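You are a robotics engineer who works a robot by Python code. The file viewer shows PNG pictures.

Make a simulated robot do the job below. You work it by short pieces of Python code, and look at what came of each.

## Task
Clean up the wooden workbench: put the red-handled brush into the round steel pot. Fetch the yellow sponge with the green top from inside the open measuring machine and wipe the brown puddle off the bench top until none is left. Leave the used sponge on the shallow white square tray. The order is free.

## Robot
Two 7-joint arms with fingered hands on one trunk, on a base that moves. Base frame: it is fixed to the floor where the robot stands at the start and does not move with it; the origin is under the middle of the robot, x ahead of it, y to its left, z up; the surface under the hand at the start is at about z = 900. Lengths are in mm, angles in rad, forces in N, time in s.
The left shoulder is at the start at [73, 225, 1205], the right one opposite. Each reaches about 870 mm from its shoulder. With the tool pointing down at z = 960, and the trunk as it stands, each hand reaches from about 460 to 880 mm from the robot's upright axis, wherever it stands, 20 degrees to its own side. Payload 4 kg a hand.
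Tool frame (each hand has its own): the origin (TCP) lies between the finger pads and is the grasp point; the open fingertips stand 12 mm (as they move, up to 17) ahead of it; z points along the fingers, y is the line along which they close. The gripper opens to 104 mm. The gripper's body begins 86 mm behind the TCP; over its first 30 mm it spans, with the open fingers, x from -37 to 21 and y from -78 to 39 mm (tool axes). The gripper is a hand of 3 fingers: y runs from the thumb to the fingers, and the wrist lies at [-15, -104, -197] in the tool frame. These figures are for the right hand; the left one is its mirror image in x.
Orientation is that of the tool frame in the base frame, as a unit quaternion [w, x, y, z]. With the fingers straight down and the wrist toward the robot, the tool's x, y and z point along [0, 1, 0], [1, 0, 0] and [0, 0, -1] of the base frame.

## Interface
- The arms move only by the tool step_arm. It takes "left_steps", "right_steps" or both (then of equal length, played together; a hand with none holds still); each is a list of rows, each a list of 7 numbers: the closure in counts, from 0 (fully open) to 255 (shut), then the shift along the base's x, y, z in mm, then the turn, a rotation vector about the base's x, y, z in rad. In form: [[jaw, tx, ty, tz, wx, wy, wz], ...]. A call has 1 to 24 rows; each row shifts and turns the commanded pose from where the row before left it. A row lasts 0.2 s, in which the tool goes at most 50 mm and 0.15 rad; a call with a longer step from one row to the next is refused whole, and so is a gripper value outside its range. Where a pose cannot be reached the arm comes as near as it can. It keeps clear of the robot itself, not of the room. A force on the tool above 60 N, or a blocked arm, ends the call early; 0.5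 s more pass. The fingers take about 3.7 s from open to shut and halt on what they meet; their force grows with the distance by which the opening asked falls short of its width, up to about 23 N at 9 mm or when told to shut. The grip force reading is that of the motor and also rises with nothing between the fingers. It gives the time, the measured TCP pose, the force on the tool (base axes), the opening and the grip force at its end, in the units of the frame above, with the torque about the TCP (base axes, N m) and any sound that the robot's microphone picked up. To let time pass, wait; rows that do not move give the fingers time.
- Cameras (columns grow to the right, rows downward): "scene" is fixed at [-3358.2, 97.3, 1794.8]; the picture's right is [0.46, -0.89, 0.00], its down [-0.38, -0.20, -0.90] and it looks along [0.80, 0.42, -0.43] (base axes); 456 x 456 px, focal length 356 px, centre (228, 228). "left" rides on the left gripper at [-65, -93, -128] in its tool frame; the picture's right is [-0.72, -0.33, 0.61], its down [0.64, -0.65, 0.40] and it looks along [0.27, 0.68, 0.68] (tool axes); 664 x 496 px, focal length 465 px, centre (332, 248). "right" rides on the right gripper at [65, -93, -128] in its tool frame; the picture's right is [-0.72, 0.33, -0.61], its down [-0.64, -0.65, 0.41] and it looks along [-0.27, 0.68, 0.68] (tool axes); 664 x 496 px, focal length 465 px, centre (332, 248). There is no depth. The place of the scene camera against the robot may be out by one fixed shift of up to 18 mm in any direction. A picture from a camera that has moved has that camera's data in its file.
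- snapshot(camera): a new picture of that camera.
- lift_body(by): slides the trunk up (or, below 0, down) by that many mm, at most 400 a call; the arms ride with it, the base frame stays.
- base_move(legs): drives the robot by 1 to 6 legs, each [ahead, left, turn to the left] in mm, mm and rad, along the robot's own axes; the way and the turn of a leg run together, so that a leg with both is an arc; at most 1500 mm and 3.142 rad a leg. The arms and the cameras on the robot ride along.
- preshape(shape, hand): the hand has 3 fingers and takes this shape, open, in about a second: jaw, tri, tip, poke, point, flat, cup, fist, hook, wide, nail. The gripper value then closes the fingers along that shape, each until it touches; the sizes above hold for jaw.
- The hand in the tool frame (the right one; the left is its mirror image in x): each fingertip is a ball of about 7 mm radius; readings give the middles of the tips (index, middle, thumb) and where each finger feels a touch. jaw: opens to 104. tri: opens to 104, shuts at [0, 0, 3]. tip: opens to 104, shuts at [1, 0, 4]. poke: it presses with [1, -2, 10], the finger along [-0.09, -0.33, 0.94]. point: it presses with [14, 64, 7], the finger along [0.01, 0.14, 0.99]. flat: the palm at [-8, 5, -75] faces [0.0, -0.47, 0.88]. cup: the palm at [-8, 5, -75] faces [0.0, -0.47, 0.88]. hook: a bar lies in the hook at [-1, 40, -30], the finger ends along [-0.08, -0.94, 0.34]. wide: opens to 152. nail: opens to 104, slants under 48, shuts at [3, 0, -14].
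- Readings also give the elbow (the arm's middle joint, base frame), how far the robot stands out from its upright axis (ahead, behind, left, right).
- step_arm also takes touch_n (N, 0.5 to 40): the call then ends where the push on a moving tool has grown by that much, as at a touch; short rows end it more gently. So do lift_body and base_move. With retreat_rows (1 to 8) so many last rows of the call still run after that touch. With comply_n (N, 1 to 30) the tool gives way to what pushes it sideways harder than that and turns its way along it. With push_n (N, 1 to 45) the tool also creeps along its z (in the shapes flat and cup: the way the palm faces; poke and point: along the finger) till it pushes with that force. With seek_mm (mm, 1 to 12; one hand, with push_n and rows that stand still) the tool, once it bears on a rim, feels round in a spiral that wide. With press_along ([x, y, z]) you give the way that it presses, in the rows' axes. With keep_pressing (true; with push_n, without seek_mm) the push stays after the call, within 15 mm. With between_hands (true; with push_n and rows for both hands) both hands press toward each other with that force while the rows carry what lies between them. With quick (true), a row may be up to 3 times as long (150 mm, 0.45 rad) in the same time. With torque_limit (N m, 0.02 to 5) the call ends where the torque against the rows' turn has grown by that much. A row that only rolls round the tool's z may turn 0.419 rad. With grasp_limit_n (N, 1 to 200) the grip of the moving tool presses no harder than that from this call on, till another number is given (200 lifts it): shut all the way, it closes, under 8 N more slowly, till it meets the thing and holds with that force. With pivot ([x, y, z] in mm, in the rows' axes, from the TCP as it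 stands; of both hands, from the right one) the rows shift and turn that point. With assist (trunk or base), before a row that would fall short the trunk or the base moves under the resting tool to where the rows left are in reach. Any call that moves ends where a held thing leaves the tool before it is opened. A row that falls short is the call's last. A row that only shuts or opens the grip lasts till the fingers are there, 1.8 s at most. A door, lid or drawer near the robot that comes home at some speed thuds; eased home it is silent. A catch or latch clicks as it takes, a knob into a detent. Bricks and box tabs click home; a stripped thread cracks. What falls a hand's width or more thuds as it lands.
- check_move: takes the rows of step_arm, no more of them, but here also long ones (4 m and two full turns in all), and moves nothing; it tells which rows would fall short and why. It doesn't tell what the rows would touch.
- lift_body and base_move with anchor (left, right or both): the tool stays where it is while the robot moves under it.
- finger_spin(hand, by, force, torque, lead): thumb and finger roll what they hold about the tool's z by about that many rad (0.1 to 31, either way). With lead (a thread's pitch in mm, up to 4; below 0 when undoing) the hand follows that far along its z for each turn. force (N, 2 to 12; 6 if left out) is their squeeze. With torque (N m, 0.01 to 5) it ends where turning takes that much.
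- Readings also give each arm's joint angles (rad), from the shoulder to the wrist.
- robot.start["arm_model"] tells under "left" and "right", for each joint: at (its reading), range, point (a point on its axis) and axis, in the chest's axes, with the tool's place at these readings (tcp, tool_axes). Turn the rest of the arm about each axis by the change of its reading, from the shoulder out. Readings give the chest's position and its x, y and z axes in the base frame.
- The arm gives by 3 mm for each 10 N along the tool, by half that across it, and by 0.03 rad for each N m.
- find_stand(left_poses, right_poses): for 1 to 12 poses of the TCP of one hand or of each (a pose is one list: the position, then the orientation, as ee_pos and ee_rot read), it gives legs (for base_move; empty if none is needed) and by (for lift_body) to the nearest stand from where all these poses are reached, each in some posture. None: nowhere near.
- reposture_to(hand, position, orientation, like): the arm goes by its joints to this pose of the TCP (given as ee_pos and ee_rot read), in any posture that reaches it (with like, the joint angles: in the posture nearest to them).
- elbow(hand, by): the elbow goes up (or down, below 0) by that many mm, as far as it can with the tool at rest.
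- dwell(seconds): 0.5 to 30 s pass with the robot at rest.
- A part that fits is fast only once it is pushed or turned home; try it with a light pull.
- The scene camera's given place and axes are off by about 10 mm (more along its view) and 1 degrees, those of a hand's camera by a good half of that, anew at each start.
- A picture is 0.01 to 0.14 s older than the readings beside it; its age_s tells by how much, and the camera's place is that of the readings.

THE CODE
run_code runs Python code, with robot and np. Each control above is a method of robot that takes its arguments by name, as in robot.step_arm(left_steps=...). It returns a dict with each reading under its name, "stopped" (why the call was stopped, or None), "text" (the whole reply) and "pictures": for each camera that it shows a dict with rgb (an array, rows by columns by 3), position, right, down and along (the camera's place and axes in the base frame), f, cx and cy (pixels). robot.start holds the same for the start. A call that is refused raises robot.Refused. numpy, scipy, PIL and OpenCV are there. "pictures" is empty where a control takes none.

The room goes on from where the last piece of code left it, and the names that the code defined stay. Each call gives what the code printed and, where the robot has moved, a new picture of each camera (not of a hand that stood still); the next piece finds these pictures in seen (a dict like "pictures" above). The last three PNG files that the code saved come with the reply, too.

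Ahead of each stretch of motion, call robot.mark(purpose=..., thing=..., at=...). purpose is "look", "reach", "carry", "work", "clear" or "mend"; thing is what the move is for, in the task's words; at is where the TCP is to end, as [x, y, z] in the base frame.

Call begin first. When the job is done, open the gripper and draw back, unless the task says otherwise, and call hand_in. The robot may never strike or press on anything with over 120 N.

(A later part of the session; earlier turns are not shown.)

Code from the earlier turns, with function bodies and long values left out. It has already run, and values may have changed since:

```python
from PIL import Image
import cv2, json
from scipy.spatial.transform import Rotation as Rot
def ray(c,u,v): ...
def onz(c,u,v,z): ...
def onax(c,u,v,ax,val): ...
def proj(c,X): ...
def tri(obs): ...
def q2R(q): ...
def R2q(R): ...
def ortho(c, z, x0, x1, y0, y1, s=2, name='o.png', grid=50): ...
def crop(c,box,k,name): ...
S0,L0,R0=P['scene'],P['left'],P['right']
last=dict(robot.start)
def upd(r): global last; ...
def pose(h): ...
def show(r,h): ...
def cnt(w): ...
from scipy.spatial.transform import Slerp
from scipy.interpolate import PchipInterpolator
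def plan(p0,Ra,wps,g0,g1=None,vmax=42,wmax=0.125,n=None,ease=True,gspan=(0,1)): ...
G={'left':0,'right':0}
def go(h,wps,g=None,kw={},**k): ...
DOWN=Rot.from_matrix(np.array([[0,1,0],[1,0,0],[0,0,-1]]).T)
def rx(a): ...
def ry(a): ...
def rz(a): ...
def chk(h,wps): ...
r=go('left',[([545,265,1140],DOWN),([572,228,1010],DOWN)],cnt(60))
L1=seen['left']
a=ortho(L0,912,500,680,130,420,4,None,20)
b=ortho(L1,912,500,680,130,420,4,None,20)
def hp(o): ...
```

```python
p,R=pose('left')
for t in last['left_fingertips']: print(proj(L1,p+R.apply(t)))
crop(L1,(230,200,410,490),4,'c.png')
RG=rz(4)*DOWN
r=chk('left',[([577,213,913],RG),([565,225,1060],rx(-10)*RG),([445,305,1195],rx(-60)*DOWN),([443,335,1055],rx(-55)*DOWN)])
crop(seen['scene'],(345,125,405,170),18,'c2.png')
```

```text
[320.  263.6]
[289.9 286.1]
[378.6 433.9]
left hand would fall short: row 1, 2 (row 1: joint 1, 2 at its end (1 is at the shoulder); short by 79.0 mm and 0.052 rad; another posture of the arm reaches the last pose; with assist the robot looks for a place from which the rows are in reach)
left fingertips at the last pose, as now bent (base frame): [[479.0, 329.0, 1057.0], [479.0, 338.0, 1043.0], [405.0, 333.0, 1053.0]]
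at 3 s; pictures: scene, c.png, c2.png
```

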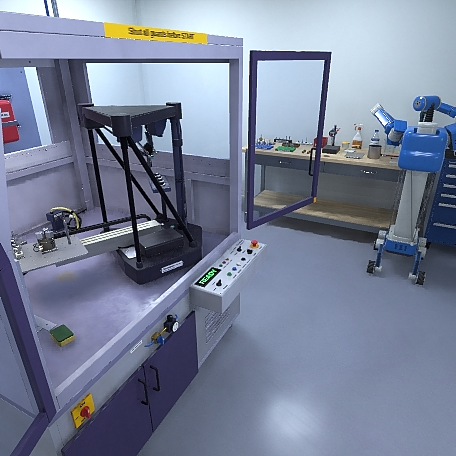

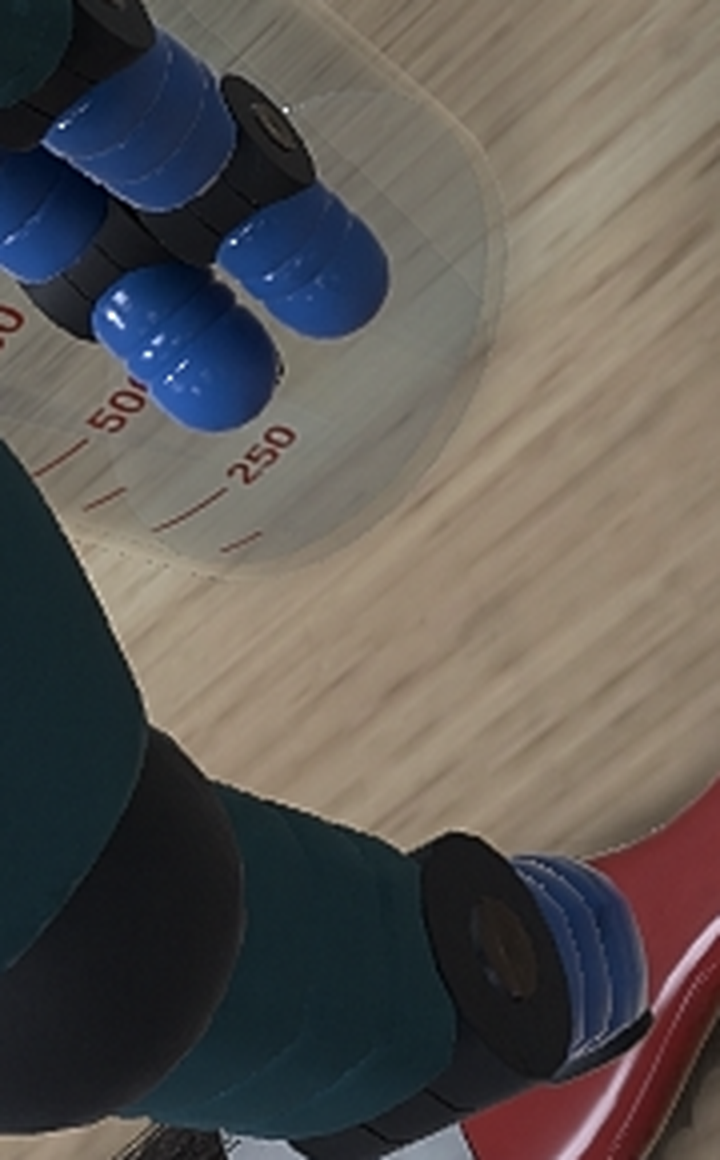

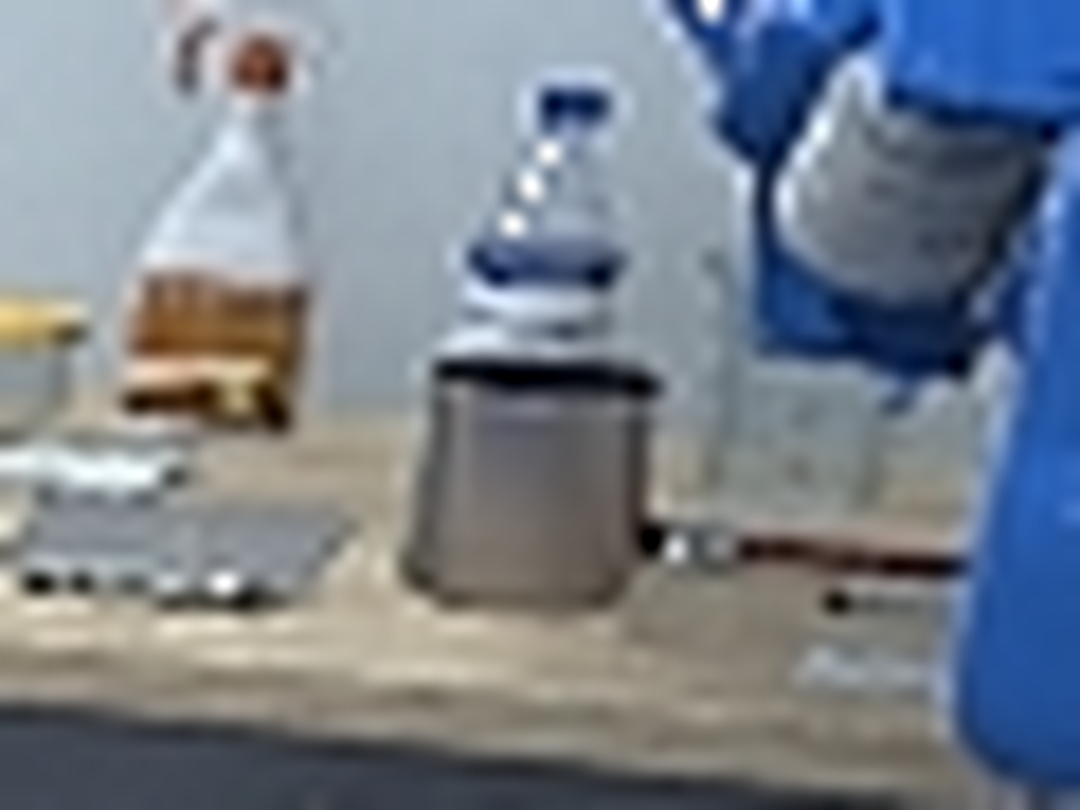

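```python
AM=robot.start['arm_model']
def chest():
    return np.array(last['chest position'],float), np.array(last['chest axes']).T
def fk(h,q,ch=None):
    m=AM[h]; Rr=np.eye(3); t=np.zeros(3); pts=[]
    for i in range(7):
        pt=np.array(m['point'][i]); ax=np.array(m['axis'][i]); ax=ax/np.linalg.norm(ax)
        pts.append(Rr@pt+t)
        Ri=Rot.from_rotvec(ax*(q[i]-m['at'][i])).as_matrix()
        t=Rr@(pt-Ri@pt)+t; Rr=Rr@Ri
    p=Rr@np.array(m['tcp'])+t; Rt=Rr@np.array(m['tool_axes']).T
    c,C=ch or chest()
    return C@p+c, Rot.from_matrix(C@Rt), np.array(pts)@C.T+c
p,R,pts=fk('left',last['left_joint angles']); print(p,R2q(R),pts)
from scipy.optimize import least_squares
def ik(h,p,R,q0,ch=None,w=1.0,elb=None):
    rg=np.array(AM[h]['range'])
    def f(q):
        a,B,pts=fk(h,q,ch)
        e=[a-p,300*(B*R.inv()).as_rotvec(),w*(q-q0)]
        if elb is not None: e.append([0.2*(pts[3][2]-elb)])
        return np.concatenate(e)
    s=least_squares(f,np.clip(q0,rg[:,0]+0.02,rg[:,1]-0.02),bounds=(rg[:,0]+0.01,rg[:,1]-0.01))
    return s.x,np.linalg.norm(s.fun[:6]),fk(h,s.x,ch)[2]
q0=np.array(last['left_joint angles'])
for tgt in ([572,226,1012],[577,213,913]):
    q=q0
    for e in (1375,1340,1300,1260,1220,1180,1140,1100):
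        q,err,pts=ik('left',np.array(tgt),RG,q,elb=e); print(tgt,e,np.round(q,2).tolist(),round(err,1),pts[3])
```

```text
[ 569.6  223.6 1013.7] [0.00012347567364770444, 0.7071017188838183, 0.7071095780798626, 0.0017856351884706003] [[  70.6  153.6 1203.8]
 [  52.8  220.6 1213.5]
 [ 105.   282.4 1265.1]
 [ 252.   415.  1374.2]
 [ 336.5  367.9 1329.4]
 [ 464.7  238.1 1210.7]
 [ 497.9  238.3 1166.8]]
[572, 226, 1012] 1375 [-1.07, 2.56, 0.92, 1.93, 1.23, -0.72, 1.4] 0.4 [ 255.1  416.  1369. ]
[572, 226, 1012] 1340 [-1.14, 2.53, 1.01, 1.92, 1.21, -0.77, 1.38] 0.1 [ 254.9  424.6 1357.6]
[572, 226, 1012] 1300 [-1.14, 2.53, 1.01, 1.92, 1.21, -0.77, 1.38] 0.3 [ 254.7  424.7 1357.6]
[572, 226, 1012] 1260 [-1.14, 2.53, 1.01, 1.93, 1.21, -0.77, 1.38] 0.5 [ 254.5  424.9 1357.6]
[572, 226, 1012] 1220 [-1.14, 2.53, 1.01, 1.93, 1.21, -0.77, 1.38] 0.7 [ 254.4  425.1 1357.5]
[572, 226, 1012] 1180 [-1.14, 2.53, 1.01, 1.93, 1.21, -0.77, 1.38] 1.0 [ 254.2  425.3 1357.5]
[572, 226, 1012] 1140 [-1.14, 2.53, 1.01, 1.93, 1.21, -0.76, 1.38] 1.2 [ 254.1  425.4 1357.5]
[572, 226, 1012] 1100 [-1.14, 2.52, 1.01, 1.93, 1.21, -0.76, 1.38] 1.4 [ 253.9  425.6 1357.4]
[577, 213, 913] 1375 [-1.14, 2.56, 0.79, 2.0, 0.87, -0.58, 1.72] 55.5 [ 259.7  422.6 1353.3]
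[577, 213, 913] 1340 [-1.14, 2.56, 0.79, 2.0, 0.87, -0.58, 1.72] 55.5 [ 259.7  422.6 1353.3]
[577, 213, 913] 1300 [-1.14, 2.56, 0.79, 2.0, 0.87, -0.57, 1.72] 55.5 [ 259.7  422.6 1353.3]
[577, 213, 913] 1260 [-1.14, 2.56, 0.79, 2.0, 0.87, -0.57, 1.72] 55.5 [ 259.7  422.6 1353.3]
[577, 213, 913] 1220 [-1.14, 2.56, 0.79, 2.0, 0.87, -0.57, 1.72] 55.5 [ 259.7  422.6 1353.3]
[577, 213, 913] 1180 [-1.14, 2.56, 0.79, 2.0, 0.87, -0.57, 1.72] 55.5 [ 259.7  422.6 1353.3]
[577, 213, 913] 1140 [-1.14, 2.56, 0.78, 2.0, 0.87, -0.57, 1.72] 55.5 [ 259.7  422.6 1353.3]
[577, 213, 913] 1100 [-1.14, 2.56, 0.78, 2.0, 0.87, -0.57, 1.72] 55.5 [ 259.7  422.7 1353.3]
at 3 s; pictures: none, as the robot has not moved
```

```python
ims=[robot.snapshot(camera='scene')['pictures']['scene'] for _ in range(6)]
S1=dict(ims[0]); S1['rgb']=np.mean([i['rgb'] for i in ims],0).astype(np.uint8)
def overlay(c,box,k,pts,name,lines=()):
    im=np.array(Image.fromarray(c['rgb']).crop(box).resize(((box[2]-box[0])*k,(box[3]-box[1])*k),Image.BICUBIC))
    for X in pts:
        u=(proj(c,X)-box[:2])*k; cv2.circle(im,(int(u[0]),int(u[1])),4,(255,0,0),-1)
    for A,B in lines:
        a=(proj(c,A)-box[:2])*k;b=(proj(c,B)-box[:2])*k; cv2.line(im,(int(a[0]),int(a[1])),(int(b[0]),int(b[1])),(0,255,0),1)
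    Image.fromarray(im).save(name)
overlay(S1,(310,90,456,200),9,[(573,320,912),(582,175,910),(625,675,910),(443,405,1016),(443,405,902),(530,500,915),(885,550,902),last['left_elbow'],last['right_elbow']],'c.png',[((x,0,902),(x,1000,902)) for x in (140,885)])
crop(S1,(340,150,456,300),9,'c2.png')
```

```text
at 3 s; pictures: c.png, c2.png
```

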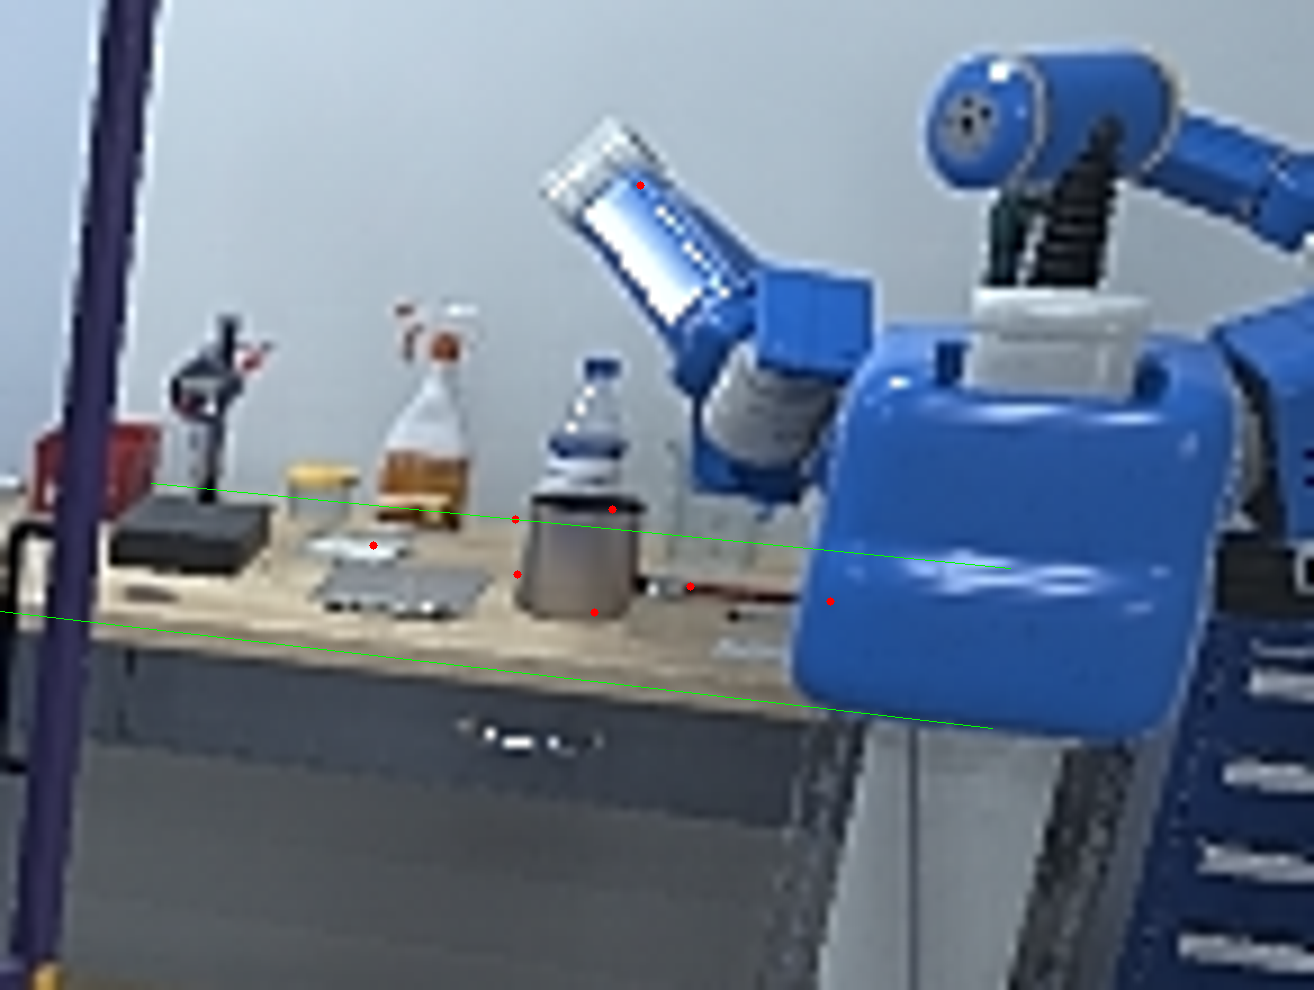

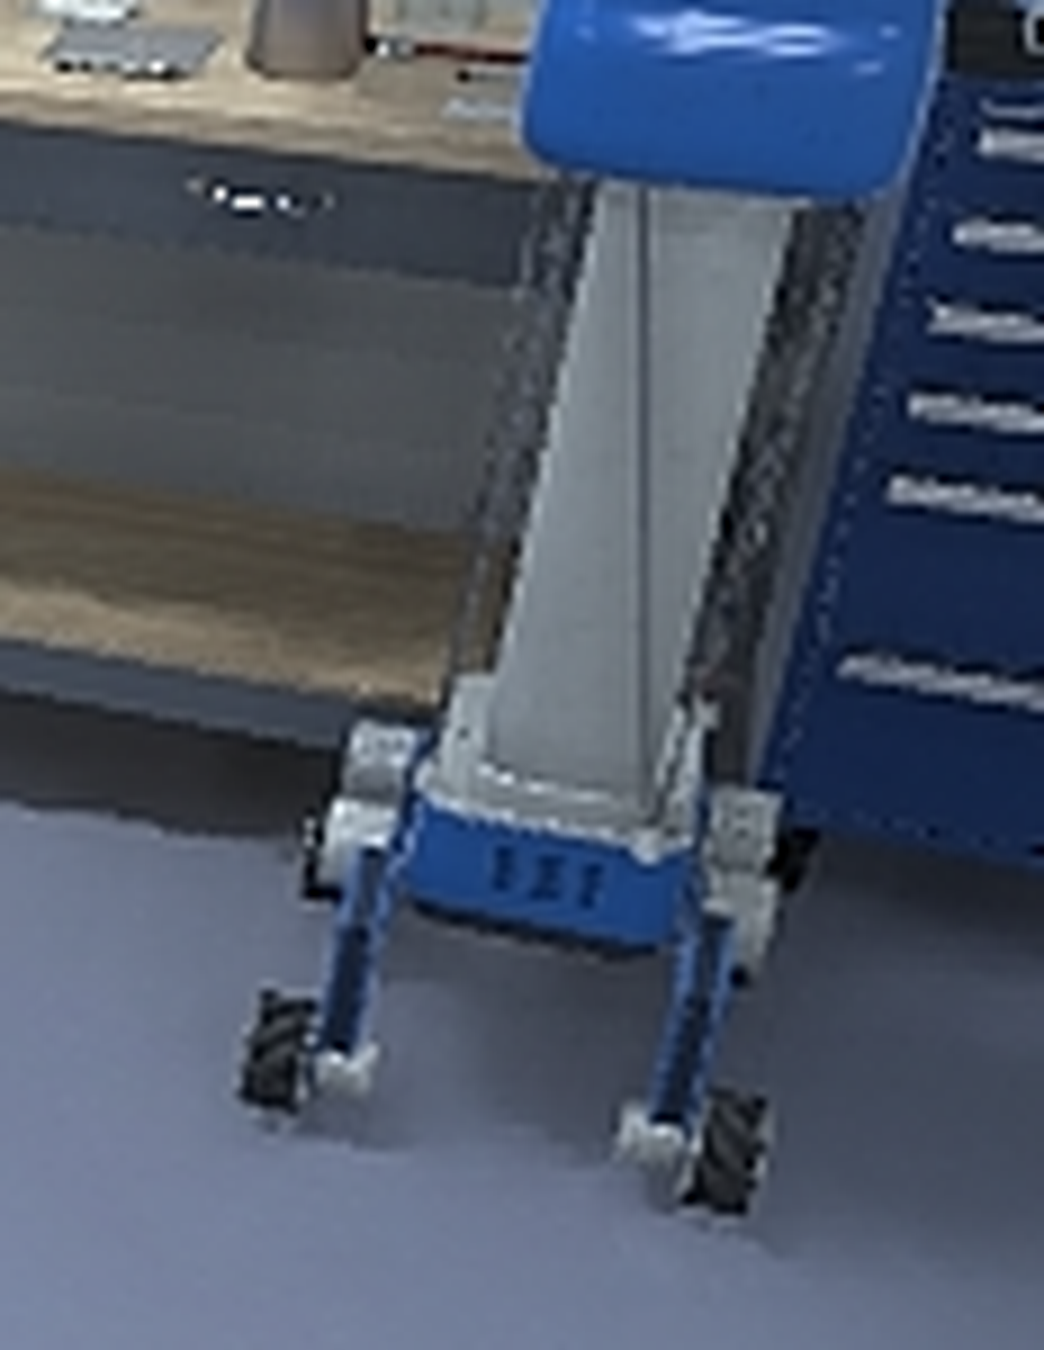

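```python
c0,C0=chest()
for dx in (0,-60):
  for dy in (0,-60,-120,-200):
    out=[]
    for dz,tgt in ((0,[572,226,1012]),(0,[577,213,913]),(-25,[577,213,913]),(-60,[577,213,913]),(-100,[577,213,913]),(-130,[577,213,913])):
        q,err,pts=ik('left',np.array(tgt)+[-2.4,-2.4,1],RG,q0,ch=(c0+[dx,dy,dz],C0)); out.append((dz,round(float(err))))
    print(dx,dy,out)
for x in (-100,-140): print(onax(S1,310+1000/9+2.9,90+735/9+.6,0,x),onax(S1,310+1030/9+2.9,90+400/9+.6,0,x))
for x in (100,150,200): print(onax(S1,310+920/9+2.9,90+326/9+.6,0,x))
print(onz(S1,340+325/9+2.9,150+897/9+.6,0),onz(S1,340+272/9+2.9,150+1108/9+.6,0),onz(S1,340+720/9+2.9,150+1212/9+.6,0))
print(robot.find_stand(left_poses=[[577,213,913]+R2q(RG)])['text'])
```

```text
0 0 [(0, 0), (0, 55), (-25, 40), (-60, 21), (-100, 3), (-130, 0)]
0 -60 [(0, 0), (0, 28), (-25, 12), (-60, 0), (-100, 0), (-130, 0)]
0 -120 [(0, 0), (0, 9), (-25, 0), (-60, 0), (-100, 0), (-130, 0)]
0 -200 [(0, 0), (0, 0), (-25, 0), (-60, 0), (-100, 0), (-130, 0)]
-60 0 [(0, 31), (0, 89), (-25, 75), (-60, 57), (-100, 40), (-130, 30)]
-60 -60 [(0, 6), (0, 65), (-25, 51), (-60, 32), (-100, 14), (-130, 3)]
-60 -120 [(0, 0), (0, 49), (-25, 33), (-60, 14), (-100, 0), (-130, 0)]
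-60 -200 [(0, 0), (0, 38), (-25, 23), (-60, 3), (-100, 0), (-130, 0)]
[-100.   -22.2  956.5] [-100.    16.9 1253.6]
[-140.   -20.8  966.8] [-140.    17.9 1260.3]
[ 100.   116.4 1279.5]
[ 150.   116.7 1272. ]
[ 200.   117.  1264.6]
[247.6 201.    0. ] [-253.9  195.3    0. ] [-249.7 -217.8    0. ]
legs: []
by: 0.0
at 3 s; pictures: scene
```

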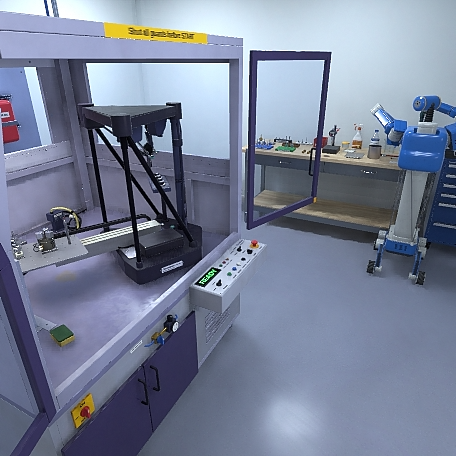

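```python
def chest_at(x,y,th,dz=0):
    Rz=Rot.from_euler('z',th).as_matrix(); return np.array([x,y,0])+Rz@np.array([4.2,2.3,0])+[0,0,1203+dz],Rz
def simpath(h,q,p,R,wps,ch,verbose=True):
    rows=plan(p,R,wps,0); p=np.array(p,float); worst=0
    for i,r_ in enumerate(rows):
        p=p+r_[1:4]; R=Rot.from_rotvec(r_[4:])*R
        q,err,pts=ik(h,p,R,q,ch=ch,w=3); worst=max(worst,err)
        if verbose and (i%3==0 or i==len(rows)-1): print('  ',p,np.round(q,2).tolist(),round(err,1),pts[3])
    return q,p,R,worst
ch=chest_at(-45,-45,-0.28)
q,err,pts=ik('left',np.array([570,224,1013]),DOWN,q0,ch=ch,w=3); print(np.round(q,2).tolist(),err,pts[3])
q,p,R,w=simpath('left',q,[570,224,1013],DOWN,[([575,211,913],RG)],ch)
q,p,R,w=simpath('left',q,p,R,[([565,220,1060],rx(-8)*RG),([445,305,1195],rx(-60)*DOWN),([443,335,1055],rx(-55)*DOWN)],ch)
```

```text
[-1.03, 2.04, 0.8, 1.96, 1.23, -0.75, 1.08] 0.0325905926235368 [ 221.4  412.3 1326.9]
   [570.8 222.  997.5] [-1.07, 2.08, 0.78, 1.95, 1.18, -0.72, 1.15] 0.0 [ 229.1  406.8 1328.5]
   [575. 211. 913.] [-1.14, 2.36, 0.54, 1.9, 0.82, -0.52, 1.73] 0.0 [ 288.2  349.8 1340.8]
   [574.8 211.2 934.7] [-1.05, 2.31, 0.51, 1.92, 0.92, -0.52, 1.63] 0.0 [ 275.4  358.6 1348.7]
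   [ 566.5  218.7 1050.4] [-0.71, 1.97, 0.58, 1.98, 1.39, -0.8, 1.05] 0.0 [ 202.2  425.  1322.5]
   [ 525.6  243.2 1128.5] [-0.63, 1.55, 0.84, 1.97, 1.69, -1.02, 0.72] 0.0 [ 133.1  468.8 1228.9]
   [ 461.8  284.1 1184.1] [-0.6, 1.23, 1.06, 1.93, 1.99, -1.22, 0.58] 0.0 [  78.3  469.3 1147.9]
   [ 443.9  316.4 1171.4] [-0.56, 1.09, 1.05, 1.85, 2.11, -1.27, 0.46] 0.0 [  60.9  458.1 1105.9]
   [ 443.  335. 1055.] [-0.56, 0.93, 0.87, 1.81, 2.0, -1.24, 0.21] 0.0 [  38.6  437.8 1062. ]
at 3 s; pictures: none, as the robot has not moved
```

```python
robot.mark(purpose="reach",thing="red-handled brush",at=[577,212,913])
r=upd(robot.base_move(legs=[[-40,-50,-0.28]],anchor='left')); show(r,'left')
r=chk('left',[([577,212,912],RG),([565,220,1060],rx(-8)*RG),([445,305,1195],rx(-60)*DOWN),([443,335,1055],rx(-55)*DOWN)])
```

```text
t 6.4 stopped None
   ee_pos [572.2, 227.4, 1011.4]
   ee_rot [0.0, 0.706, 0.708, -0.001]
   wrist_force [0.0, 0.6, -0.6]
   wrist_torque [-0.03, 0.03, 0.01]
   gripper_width 59.6
   finger_force 0.2
   fingertips [[-5.8, 36.9, 4.4], [11.0, 37.9, 3.5], [-0.4, -36.6, 3.4]]
   joint angles [-0.944, 2.058, 0.709, 1.955, 1.248, -0.745, 1.08]
   elbow [220.5, 413.4, 1330.5]
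   robot x, y, heading [-42.7, -42.6, -0.277]
   stands out [675.0, 332.0, 590.0, 322.0]
   chest position [-42.6, -40.6, 1203.6]
every row is in reach
left fingertips at the last pose, as now bent (base frame): [[479.0, 329.0, 1059.0], [479.0, 339.0, 1045.0], [405.0, 333.0, 1054.0]]
at 6 s; pictures: scene, right
```

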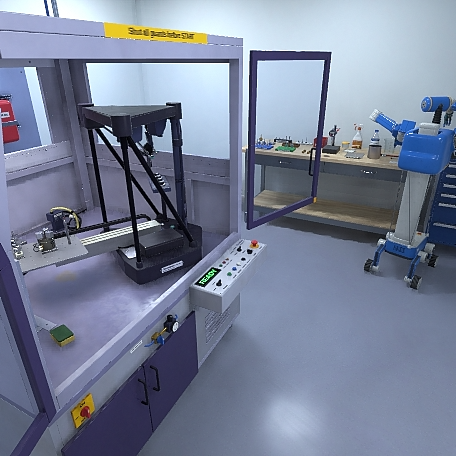

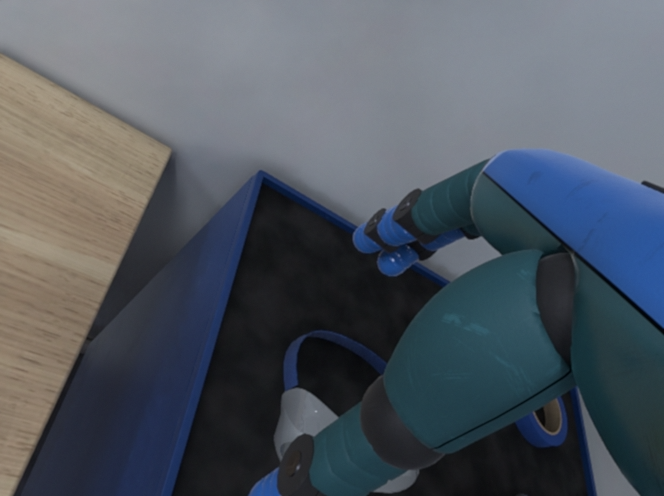

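```python
L2=robot.snapshot(camera='left')['pictures']['left']
def redc(c,y):
    o=ortho(c,910,540,620,y-2,y+2,2,None,0).astype(int); m=(o[...,0]>o[...,1]*1.6)
    rr=np.where(m.any(1))[0]; return 620-rr.min()/2,620-rr.max()/2
print(redc(L1,213),redc(L2,213))
xh=np.mean(redc(L2,213))
r=go('left',[([xh,211,950],RG),([xh,210,924],RG)],cnt(54),vmax=30); show(r,'left')
```

```text
(np.float64(594.0), np.float64(563.0)) (np.float64(595.0), np.float64(564.0))
t 7.7 stopped None
   ee_pos [579.8, 211.4, 923.3]
   ee_rot [-0.001, 0.683, 0.73, -0.002]
   wrist_force [0.2, -1.5, 0.8]
   wrist_torque [0.0, -0.04, -0.03]
   gripper_width 54.3
   finger_force 0.1
   fingertips [[-5.8, 33.6, 4.4], [11.3, 35.0, 4.4], [-0.1, -35.5, 2.9]]
   joint angles [-1.079, 2.358, 0.522, 1.899, 0.904, -0.525, 1.665]
   elbow [281.0, 350.3, 1348.2]
   left_touch [None, [15.0, 34.0, 12.2], None]
   robot x, y, heading [-42.6, -42.6, -0.277]
   stands out [674.0, 332.0, 549.0, 322.0]
   chest position [-42.9, -40.6, 1203.7]
at 8 s; pictures: scene, left
```

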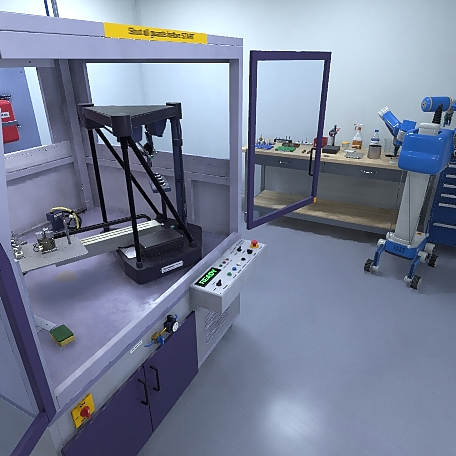

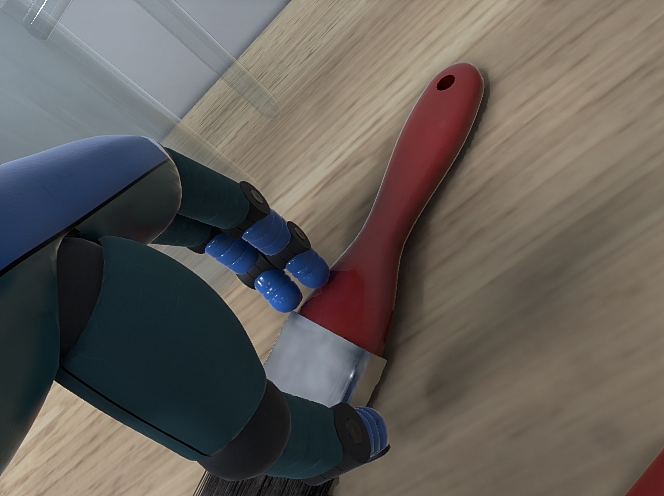

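```python
print(r['text'])
L3=robot.snapshot(camera='left')['pictures']['left']
a=ortho(L2,912,460,720,40,420,2.5,None,20); b=ortho(L3,912,460,720,40,420,2.5,None,20)
Image.fromarray(np.vstack([a,b])).save('o1.png')
Image.fromarray(np.hstack([r['pictures']['left']['rgb'],L3['rgb']])).save('l.png') if 'left' in r['pictures'] else None
crop(seen['scene'],(310,90,456,200),9,'c2.png')
```

```text
time_s: 7.7
left_ee_pos: [579.8, 211.4, 923.3]
left_ee_rot: [-0.001, 0.683, 0.73, -0.002]
left_wrist_force: [0.2, -1.5, 0.8]
left_wrist_torque: [0.0, -0.04, -0.03]
left_gripper_width: 54.3
left_finger_force: 0.1
left_shape: jaw
left_fingertips: [[-5.8, 33.6, 4.4], [11.3, 35.0, 4.4], [-0.1, -35.5, 2.9]]
left_touch: [-, [15.0, 34.0, 12.2], -]
left_joint angles: [-1.079, 2.358, 0.522, 1.899, 0.904, -0.525, 1.665]
left_elbow: [281.0, 350.3, 1348.2]
right_ee_pos: [541.2, -159.2, 1240.7]
right_ee_rot: [-0.001, 0.799, 0.601, -0.002]
right_wrist_force: [0.2, -0.1, 0.4]
right_wrist_torque: [-0.02, -0.01, -0.01]
right_gripper_width: 104.0
right_finger_force: 0.2
right_shape: jaw
right_fingertips: [[5.9, 58.1, 2.9], [-11.8, 59.1, 4.4], [-0.2, -59.2, 2.3]]
right_joint angles: [1.834, 0.604, -1.079, 1.461, -1.883, 1.66, -1.937]
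right_elbow: [254.5, -394.6, 1339.6]
left joints allow a turn about the tool's z of: [1.222, -0.698]
trunk travel left (down, up): [-619.0, 321.0]
robot x, y, heading: [-42.6, -42.6, -0.277]
stands out: [674.0, 332.0, 549.0, 322.0]
chest position: [-42.9, -40.6, 1203.7]
chest axes: [[0.9614, -0.2752, -0.0025], [0.2752, 0.9614, -0.0018], [0.0029, 0.0011, 1.0]]
at 8 s; pictures: o1.png, c2.png
```

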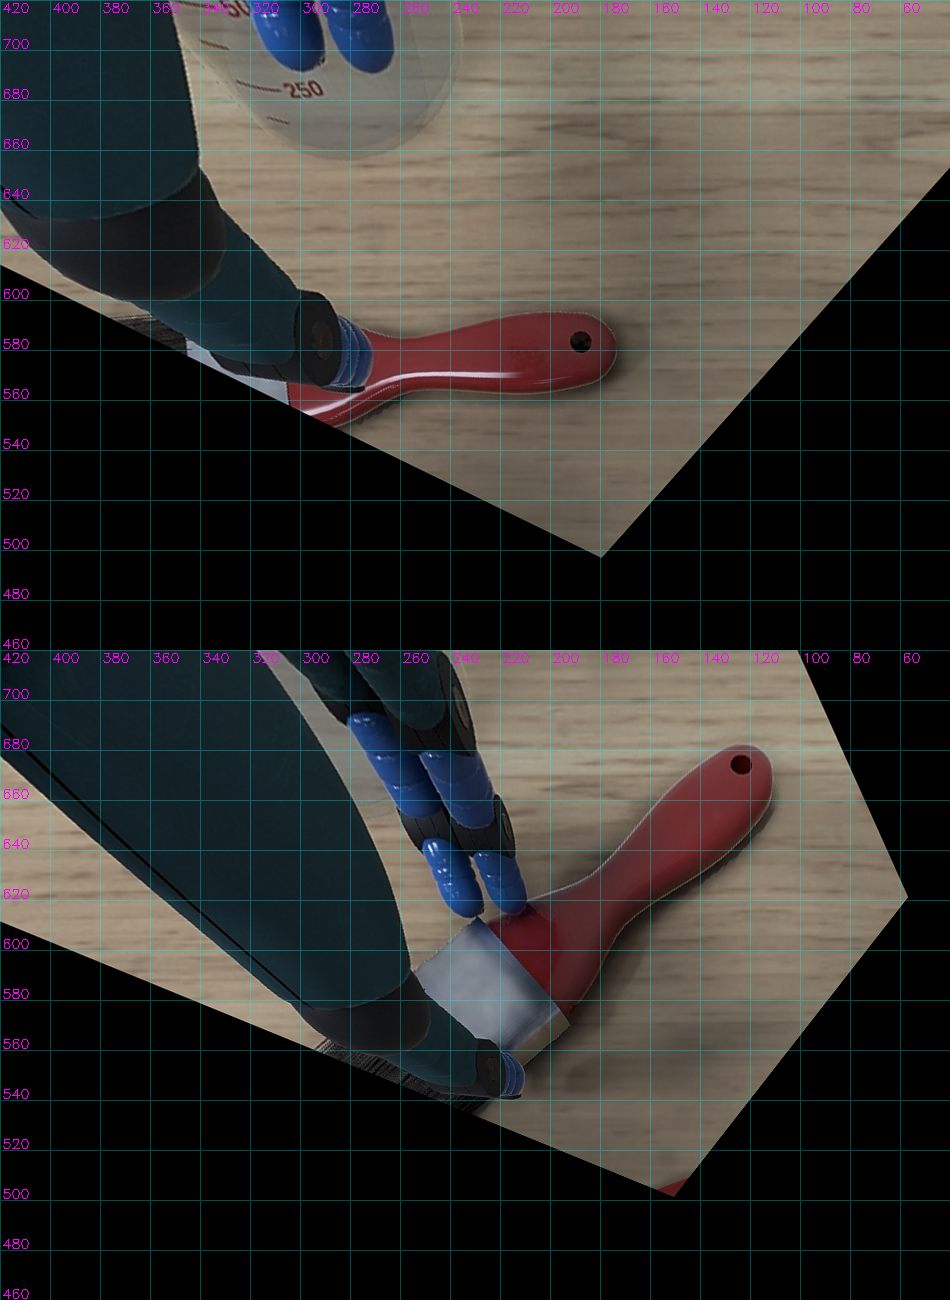

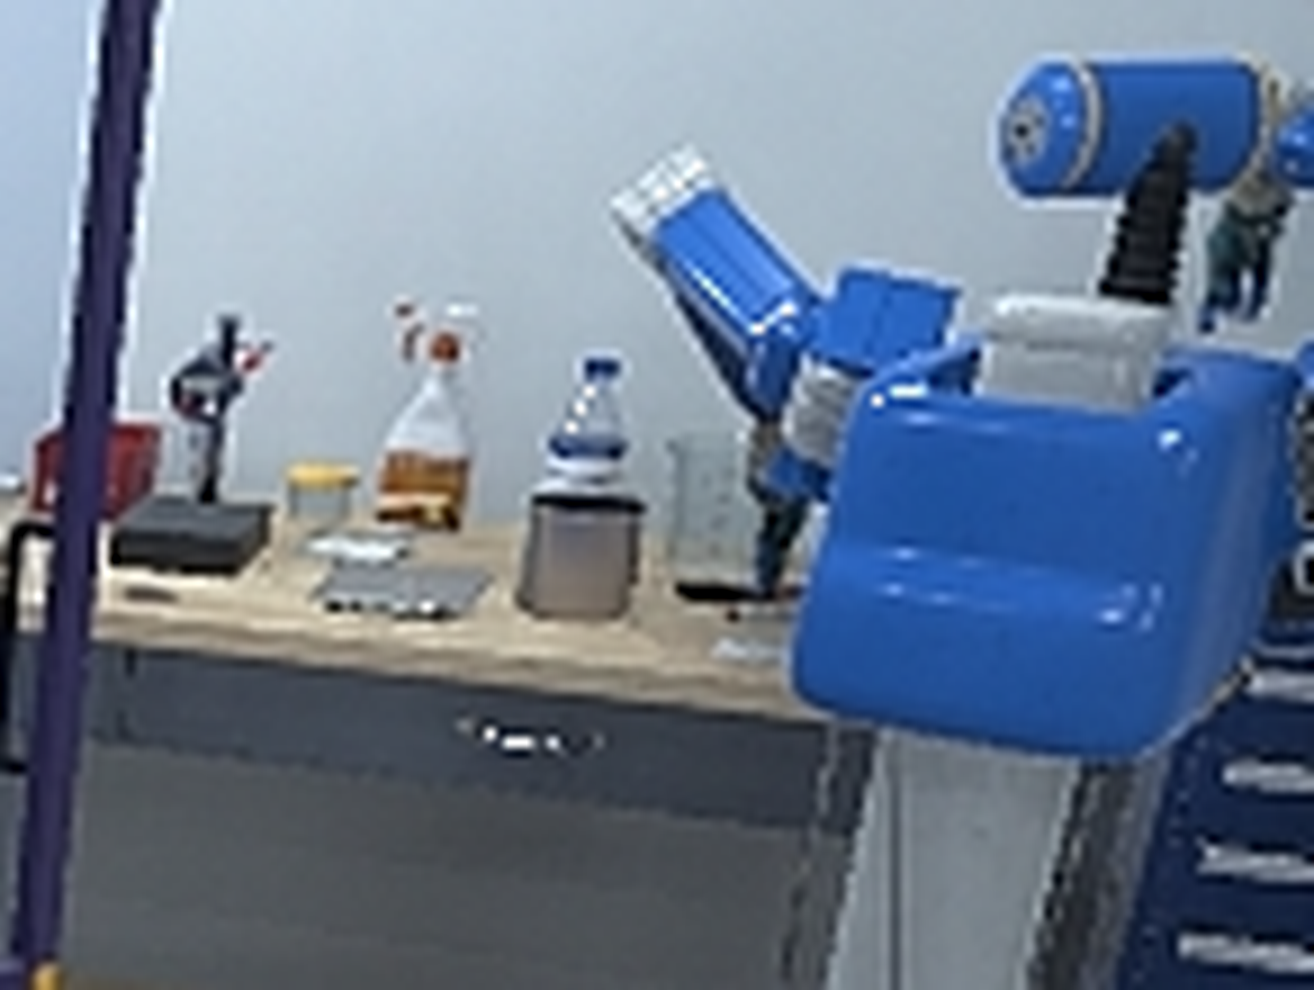

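```python
print('jug handle tip',tri([(L0,595,92),(L1,371,180),(L3,270,110),(R0,62,243)]))
print('jug handle top',tri([(L0,573,33),(L1,268,77),(R0,100,187)]))
print('hole',[onz(L3,446,82,z) for z in (912,915)])
RG=rz(42)*DOWN
r=chk('left',[([582,208,950],rz(6)*DOWN),([652,140,955],RG),([657,138,913],RG),([620,150,1060],RG),([445,305,1195],rx(-60)*DOWN),([443,335,1055],rx(-55)*DOWN)])
ch=chest()
p,R=pose('left');q=np.array(last['left_joint angles']); print(fk('left',q)[0]-p)
for g in ([657,138,913],[640,157,913],[625,173,913]):
  for yaw in (42,32):
    qq,err,pts=ik('left',np.array(g)+fk('left',q)[0]-p,rz(yaw)*DOWN,q); print(g,yaw,np.round(qq,2).tolist(),round(err,1))
```

```text
jug handle tip (array([716.5, 191.6, 931.6]), [1.1, 5.8, 6.8, 12.0])
jug handle top (array([ 730.3,  186.9, 1021.2]), [2.9, 8.2, 8.4])
hole [array([663.9, 123.3, 912. ]), array([660.3, 123.6, 915. ])]
left hand would fall short: row 2, 3, 4 (row 2: joint 1, 2 at its end (1 is at the shoulder); short by 42.0 mm and 0.262 rad; another posture of the arm reaches the last pose; with assist the robot looks for a place from which the rows are in reach)
left fingertips at the last pose, as now bent (base frame): [[476.0, 328.0, 1059.0], [476.0, 338.0, 1045.0], [407.0, 332.0, 1055.0]]
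[-3.1 -1.3  4.5]
[657, 138, 913] 42 [-1.14, 2.56, 0.72, 1.75, 1.25, -0.89, 2.05] 74.1
[657, 138, 913] 32 [-1.14, 2.56, 0.7, 1.75, 1.19, -0.8, 1.95] 63.3
[640, 157, 913] 42 [-1.14, 2.56, 0.69, 1.77, 1.24, -0.9, 2.07] 56.6
[640, 157, 913] 32 [-1.14, 2.56, 0.67, 1.77, 1.17, -0.8, 1.97] 45.8
[625, 173, 913] 42 [-1.14, 2.56, 0.67, 1.78, 1.23, -0.9, 2.09] 41.8
[625, 173, 913] 32 [-1.14, 2.56, 0.64, 1.78, 1.16, -0.8, 2.0] 31.1
at 8 s; pictures: scene
```

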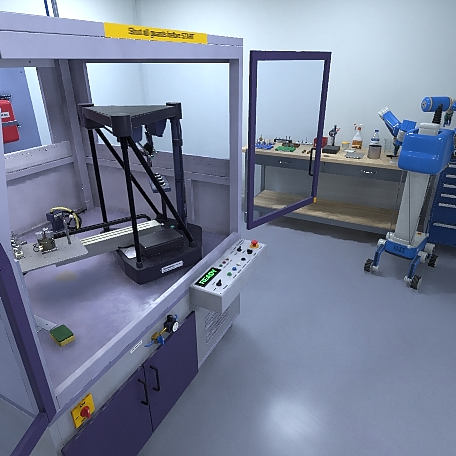

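```python
ims=[robot.snapshot(camera='scene')['pictures']['scene'] for _ in range(5)]
S2=dict(ims[0]); S2['rgb']=np.mean([i['rgb'] for i in ims],0).astype(np.uint8)
def cal(c):
    c=dict(c); c['cx']=228-2.9; c['cy']=228-0.6; return c
def boxlines(x0,x1,y0,y1,z0,z1,T=lambda v:v):
    L=[]
    for z in (z0,z1):
        cs=[(x0,y0,z),(x1,y0,z),(x1,y1,z),(x0,y1,z)]
        L+=[(T(np.array(cs[i],float)),T(np.array(cs[(i+1)%4],float))) for i in range(4)]
    for x in (x0,x1):
        for y in (y0,y1): L.append((T(np.array((x,y,z0),float)),T(np.array((x,y,z1),float))))
    return L
bx,by,bt=last['robot x, y, heading']
T=lambda v: Rot.from_euler('z',bt).apply(v)+[bx,by,0]
overlay(cal(S2),(380,110,456,186),10,[],'c.png',boxlines(-200,130,-170,170,965,1275,T))
overlay(cal(S1),(380,110,456,186),10,[],'c2.png',boxlines(-200,130,-170,170,965,1275))
Image.fromarray(np.hstack([np.array(Image.open('c.png')),np.array(Image.open('c2.png'))])).save('c3.png')
L4=robot.snapshot(camera='left')['pictures']['left']
Image.fromarray(np.hstack([L3['rgb'],L4['rgb']])).save('c2.png')
import os; os.remove('c.png')
off=fk('left',q)[0]-p
for dz in (-60,-100,-130,-160,-200):
  out=[]
  for g in ([657,138,913],[645,152,913],[625,173,913]):
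    qq,err,pts=ik('left',np.array(g)+off,rz(42)*DOWN,q,ch=(ch[0]+[0,0,dz],ch[1])); out.append((np.round(qq[:2],2).tolist(),round(float(err),1)))
  print(dz,out)
```

```text
-60 [([-1.14, 2.56], 44.6), ([-1.14, 2.56], 31.1), ([-1.14, 2.56], 10.1)]
-100 [([-1.14, 2.56], 29.0), ([-1.14, 2.56], 15.0), ([-1.07, 2.56], 0.0)]
-130 [([-1.14, 2.56], 19.5), ([-1.14, 2.56], 5.3), ([-0.97, 2.56], 0.0)]
-160 [([-1.14, 2.56], 12.1), ([-1.11, 2.56], 0.0), ([-0.88, 2.55], 0.0)]
-200 [([-1.14, 2.56], 5.4), ([-1.01, 2.56], 0.0), ([-0.82, 2.53], 0.0)]
at 8 s; pictures: c3.png, c2.png
```

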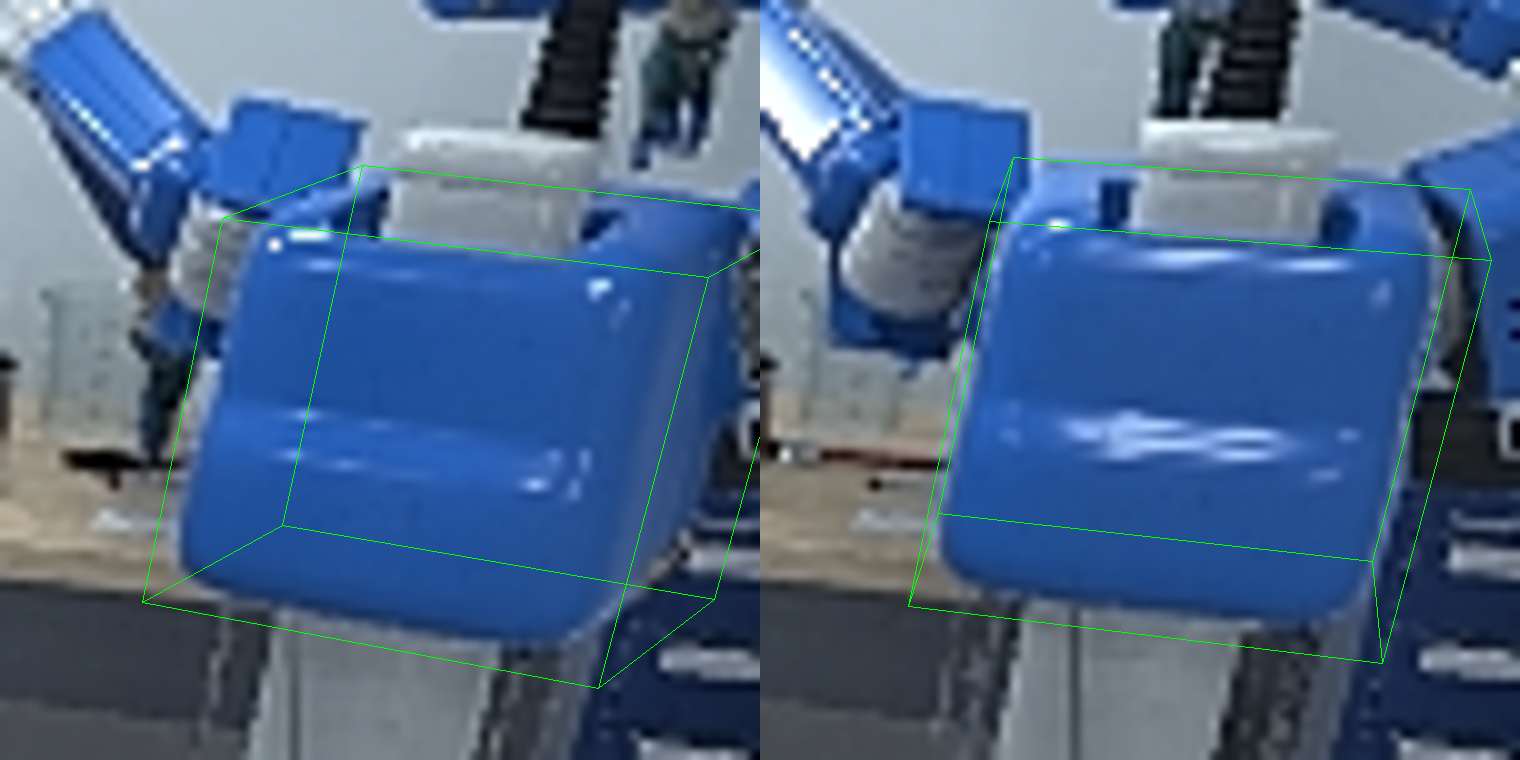

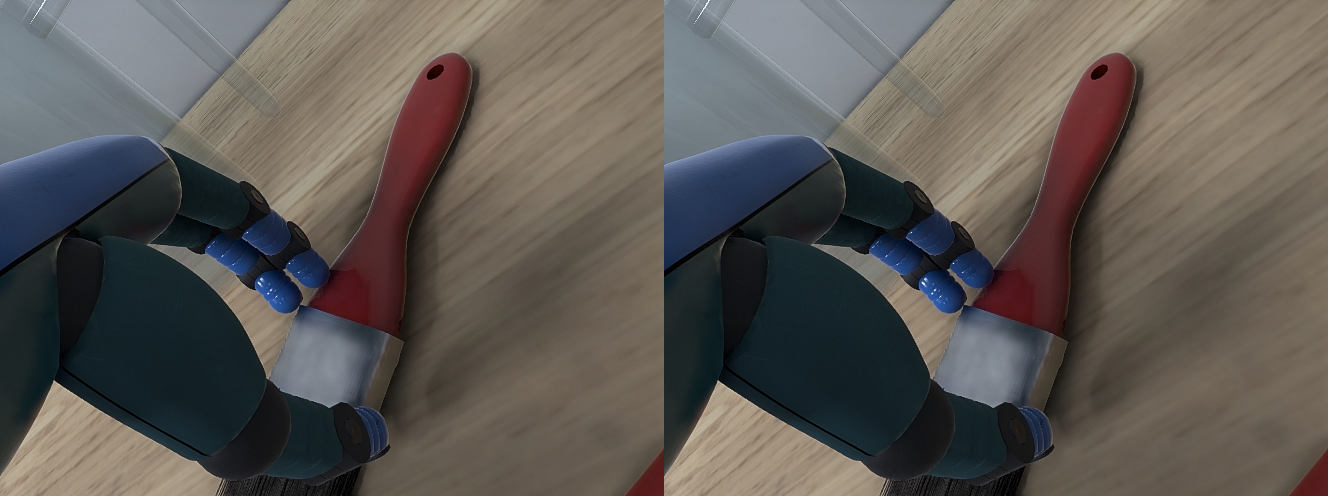

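```python
R1=robot.snapshot(camera='right')['pictures']['right']
print('bench corner',tri([(R0,336,309),(R1,173,150)]))
for z in (950,1000,1050): print(z,onz(R1,260,170,z),onz(R1,172,490,z),onz(R0,303,386,z),onz(R0,598,494,z),onz(R1,440,275,z))
SC=cal(S2)
print('cab front bottom',onz(cal(S1),340+830/9,150+828/9,0),onz(cal(S1),340+1040/9,150+868/9,0))
for x in (300,430): print(onax(cal(S1),310+1280/9,90+622/9,0,x))
crop(S2,(0,200,280,456),5,'c.png'); crop(S2,(0,0,340,240),4,'c2.png')
```

```text
bench corner (array([ 901. , -124.1,  887.6]), [3.0, 3.0])
950 [ 885.8 -221.   950. ] [ 517.5 -225.9  950. ] [741.3 -94.8 950. ] [ 914.5 -680.3  950. ] [ 892.9 -561.4  950. ]
1000 [ 836.4 -203.  1000. ] [ 511.9 -207.4 1000. ] [ 713.1  -70.  1000. ] [ 865.8 -585.9 1000. ] [ 842.6 -503.  1000. ]
1050 [ 787.  -185.1 1050. ] [ 506.3 -188.9 1050. ] [ 685.   -45.2 1050. ] [ 817.1 -491.4 1050. ] [ 792.4 -444.6 1050. ]
cab front bottom [ 709.6 -317.4    0. ] [ 709.1 -535.7    0. ]
[ 300.  -251.5  996.4]
[ 430.  -263.9  968. ]
at 8 s; pictures: c.png, c2.png
```

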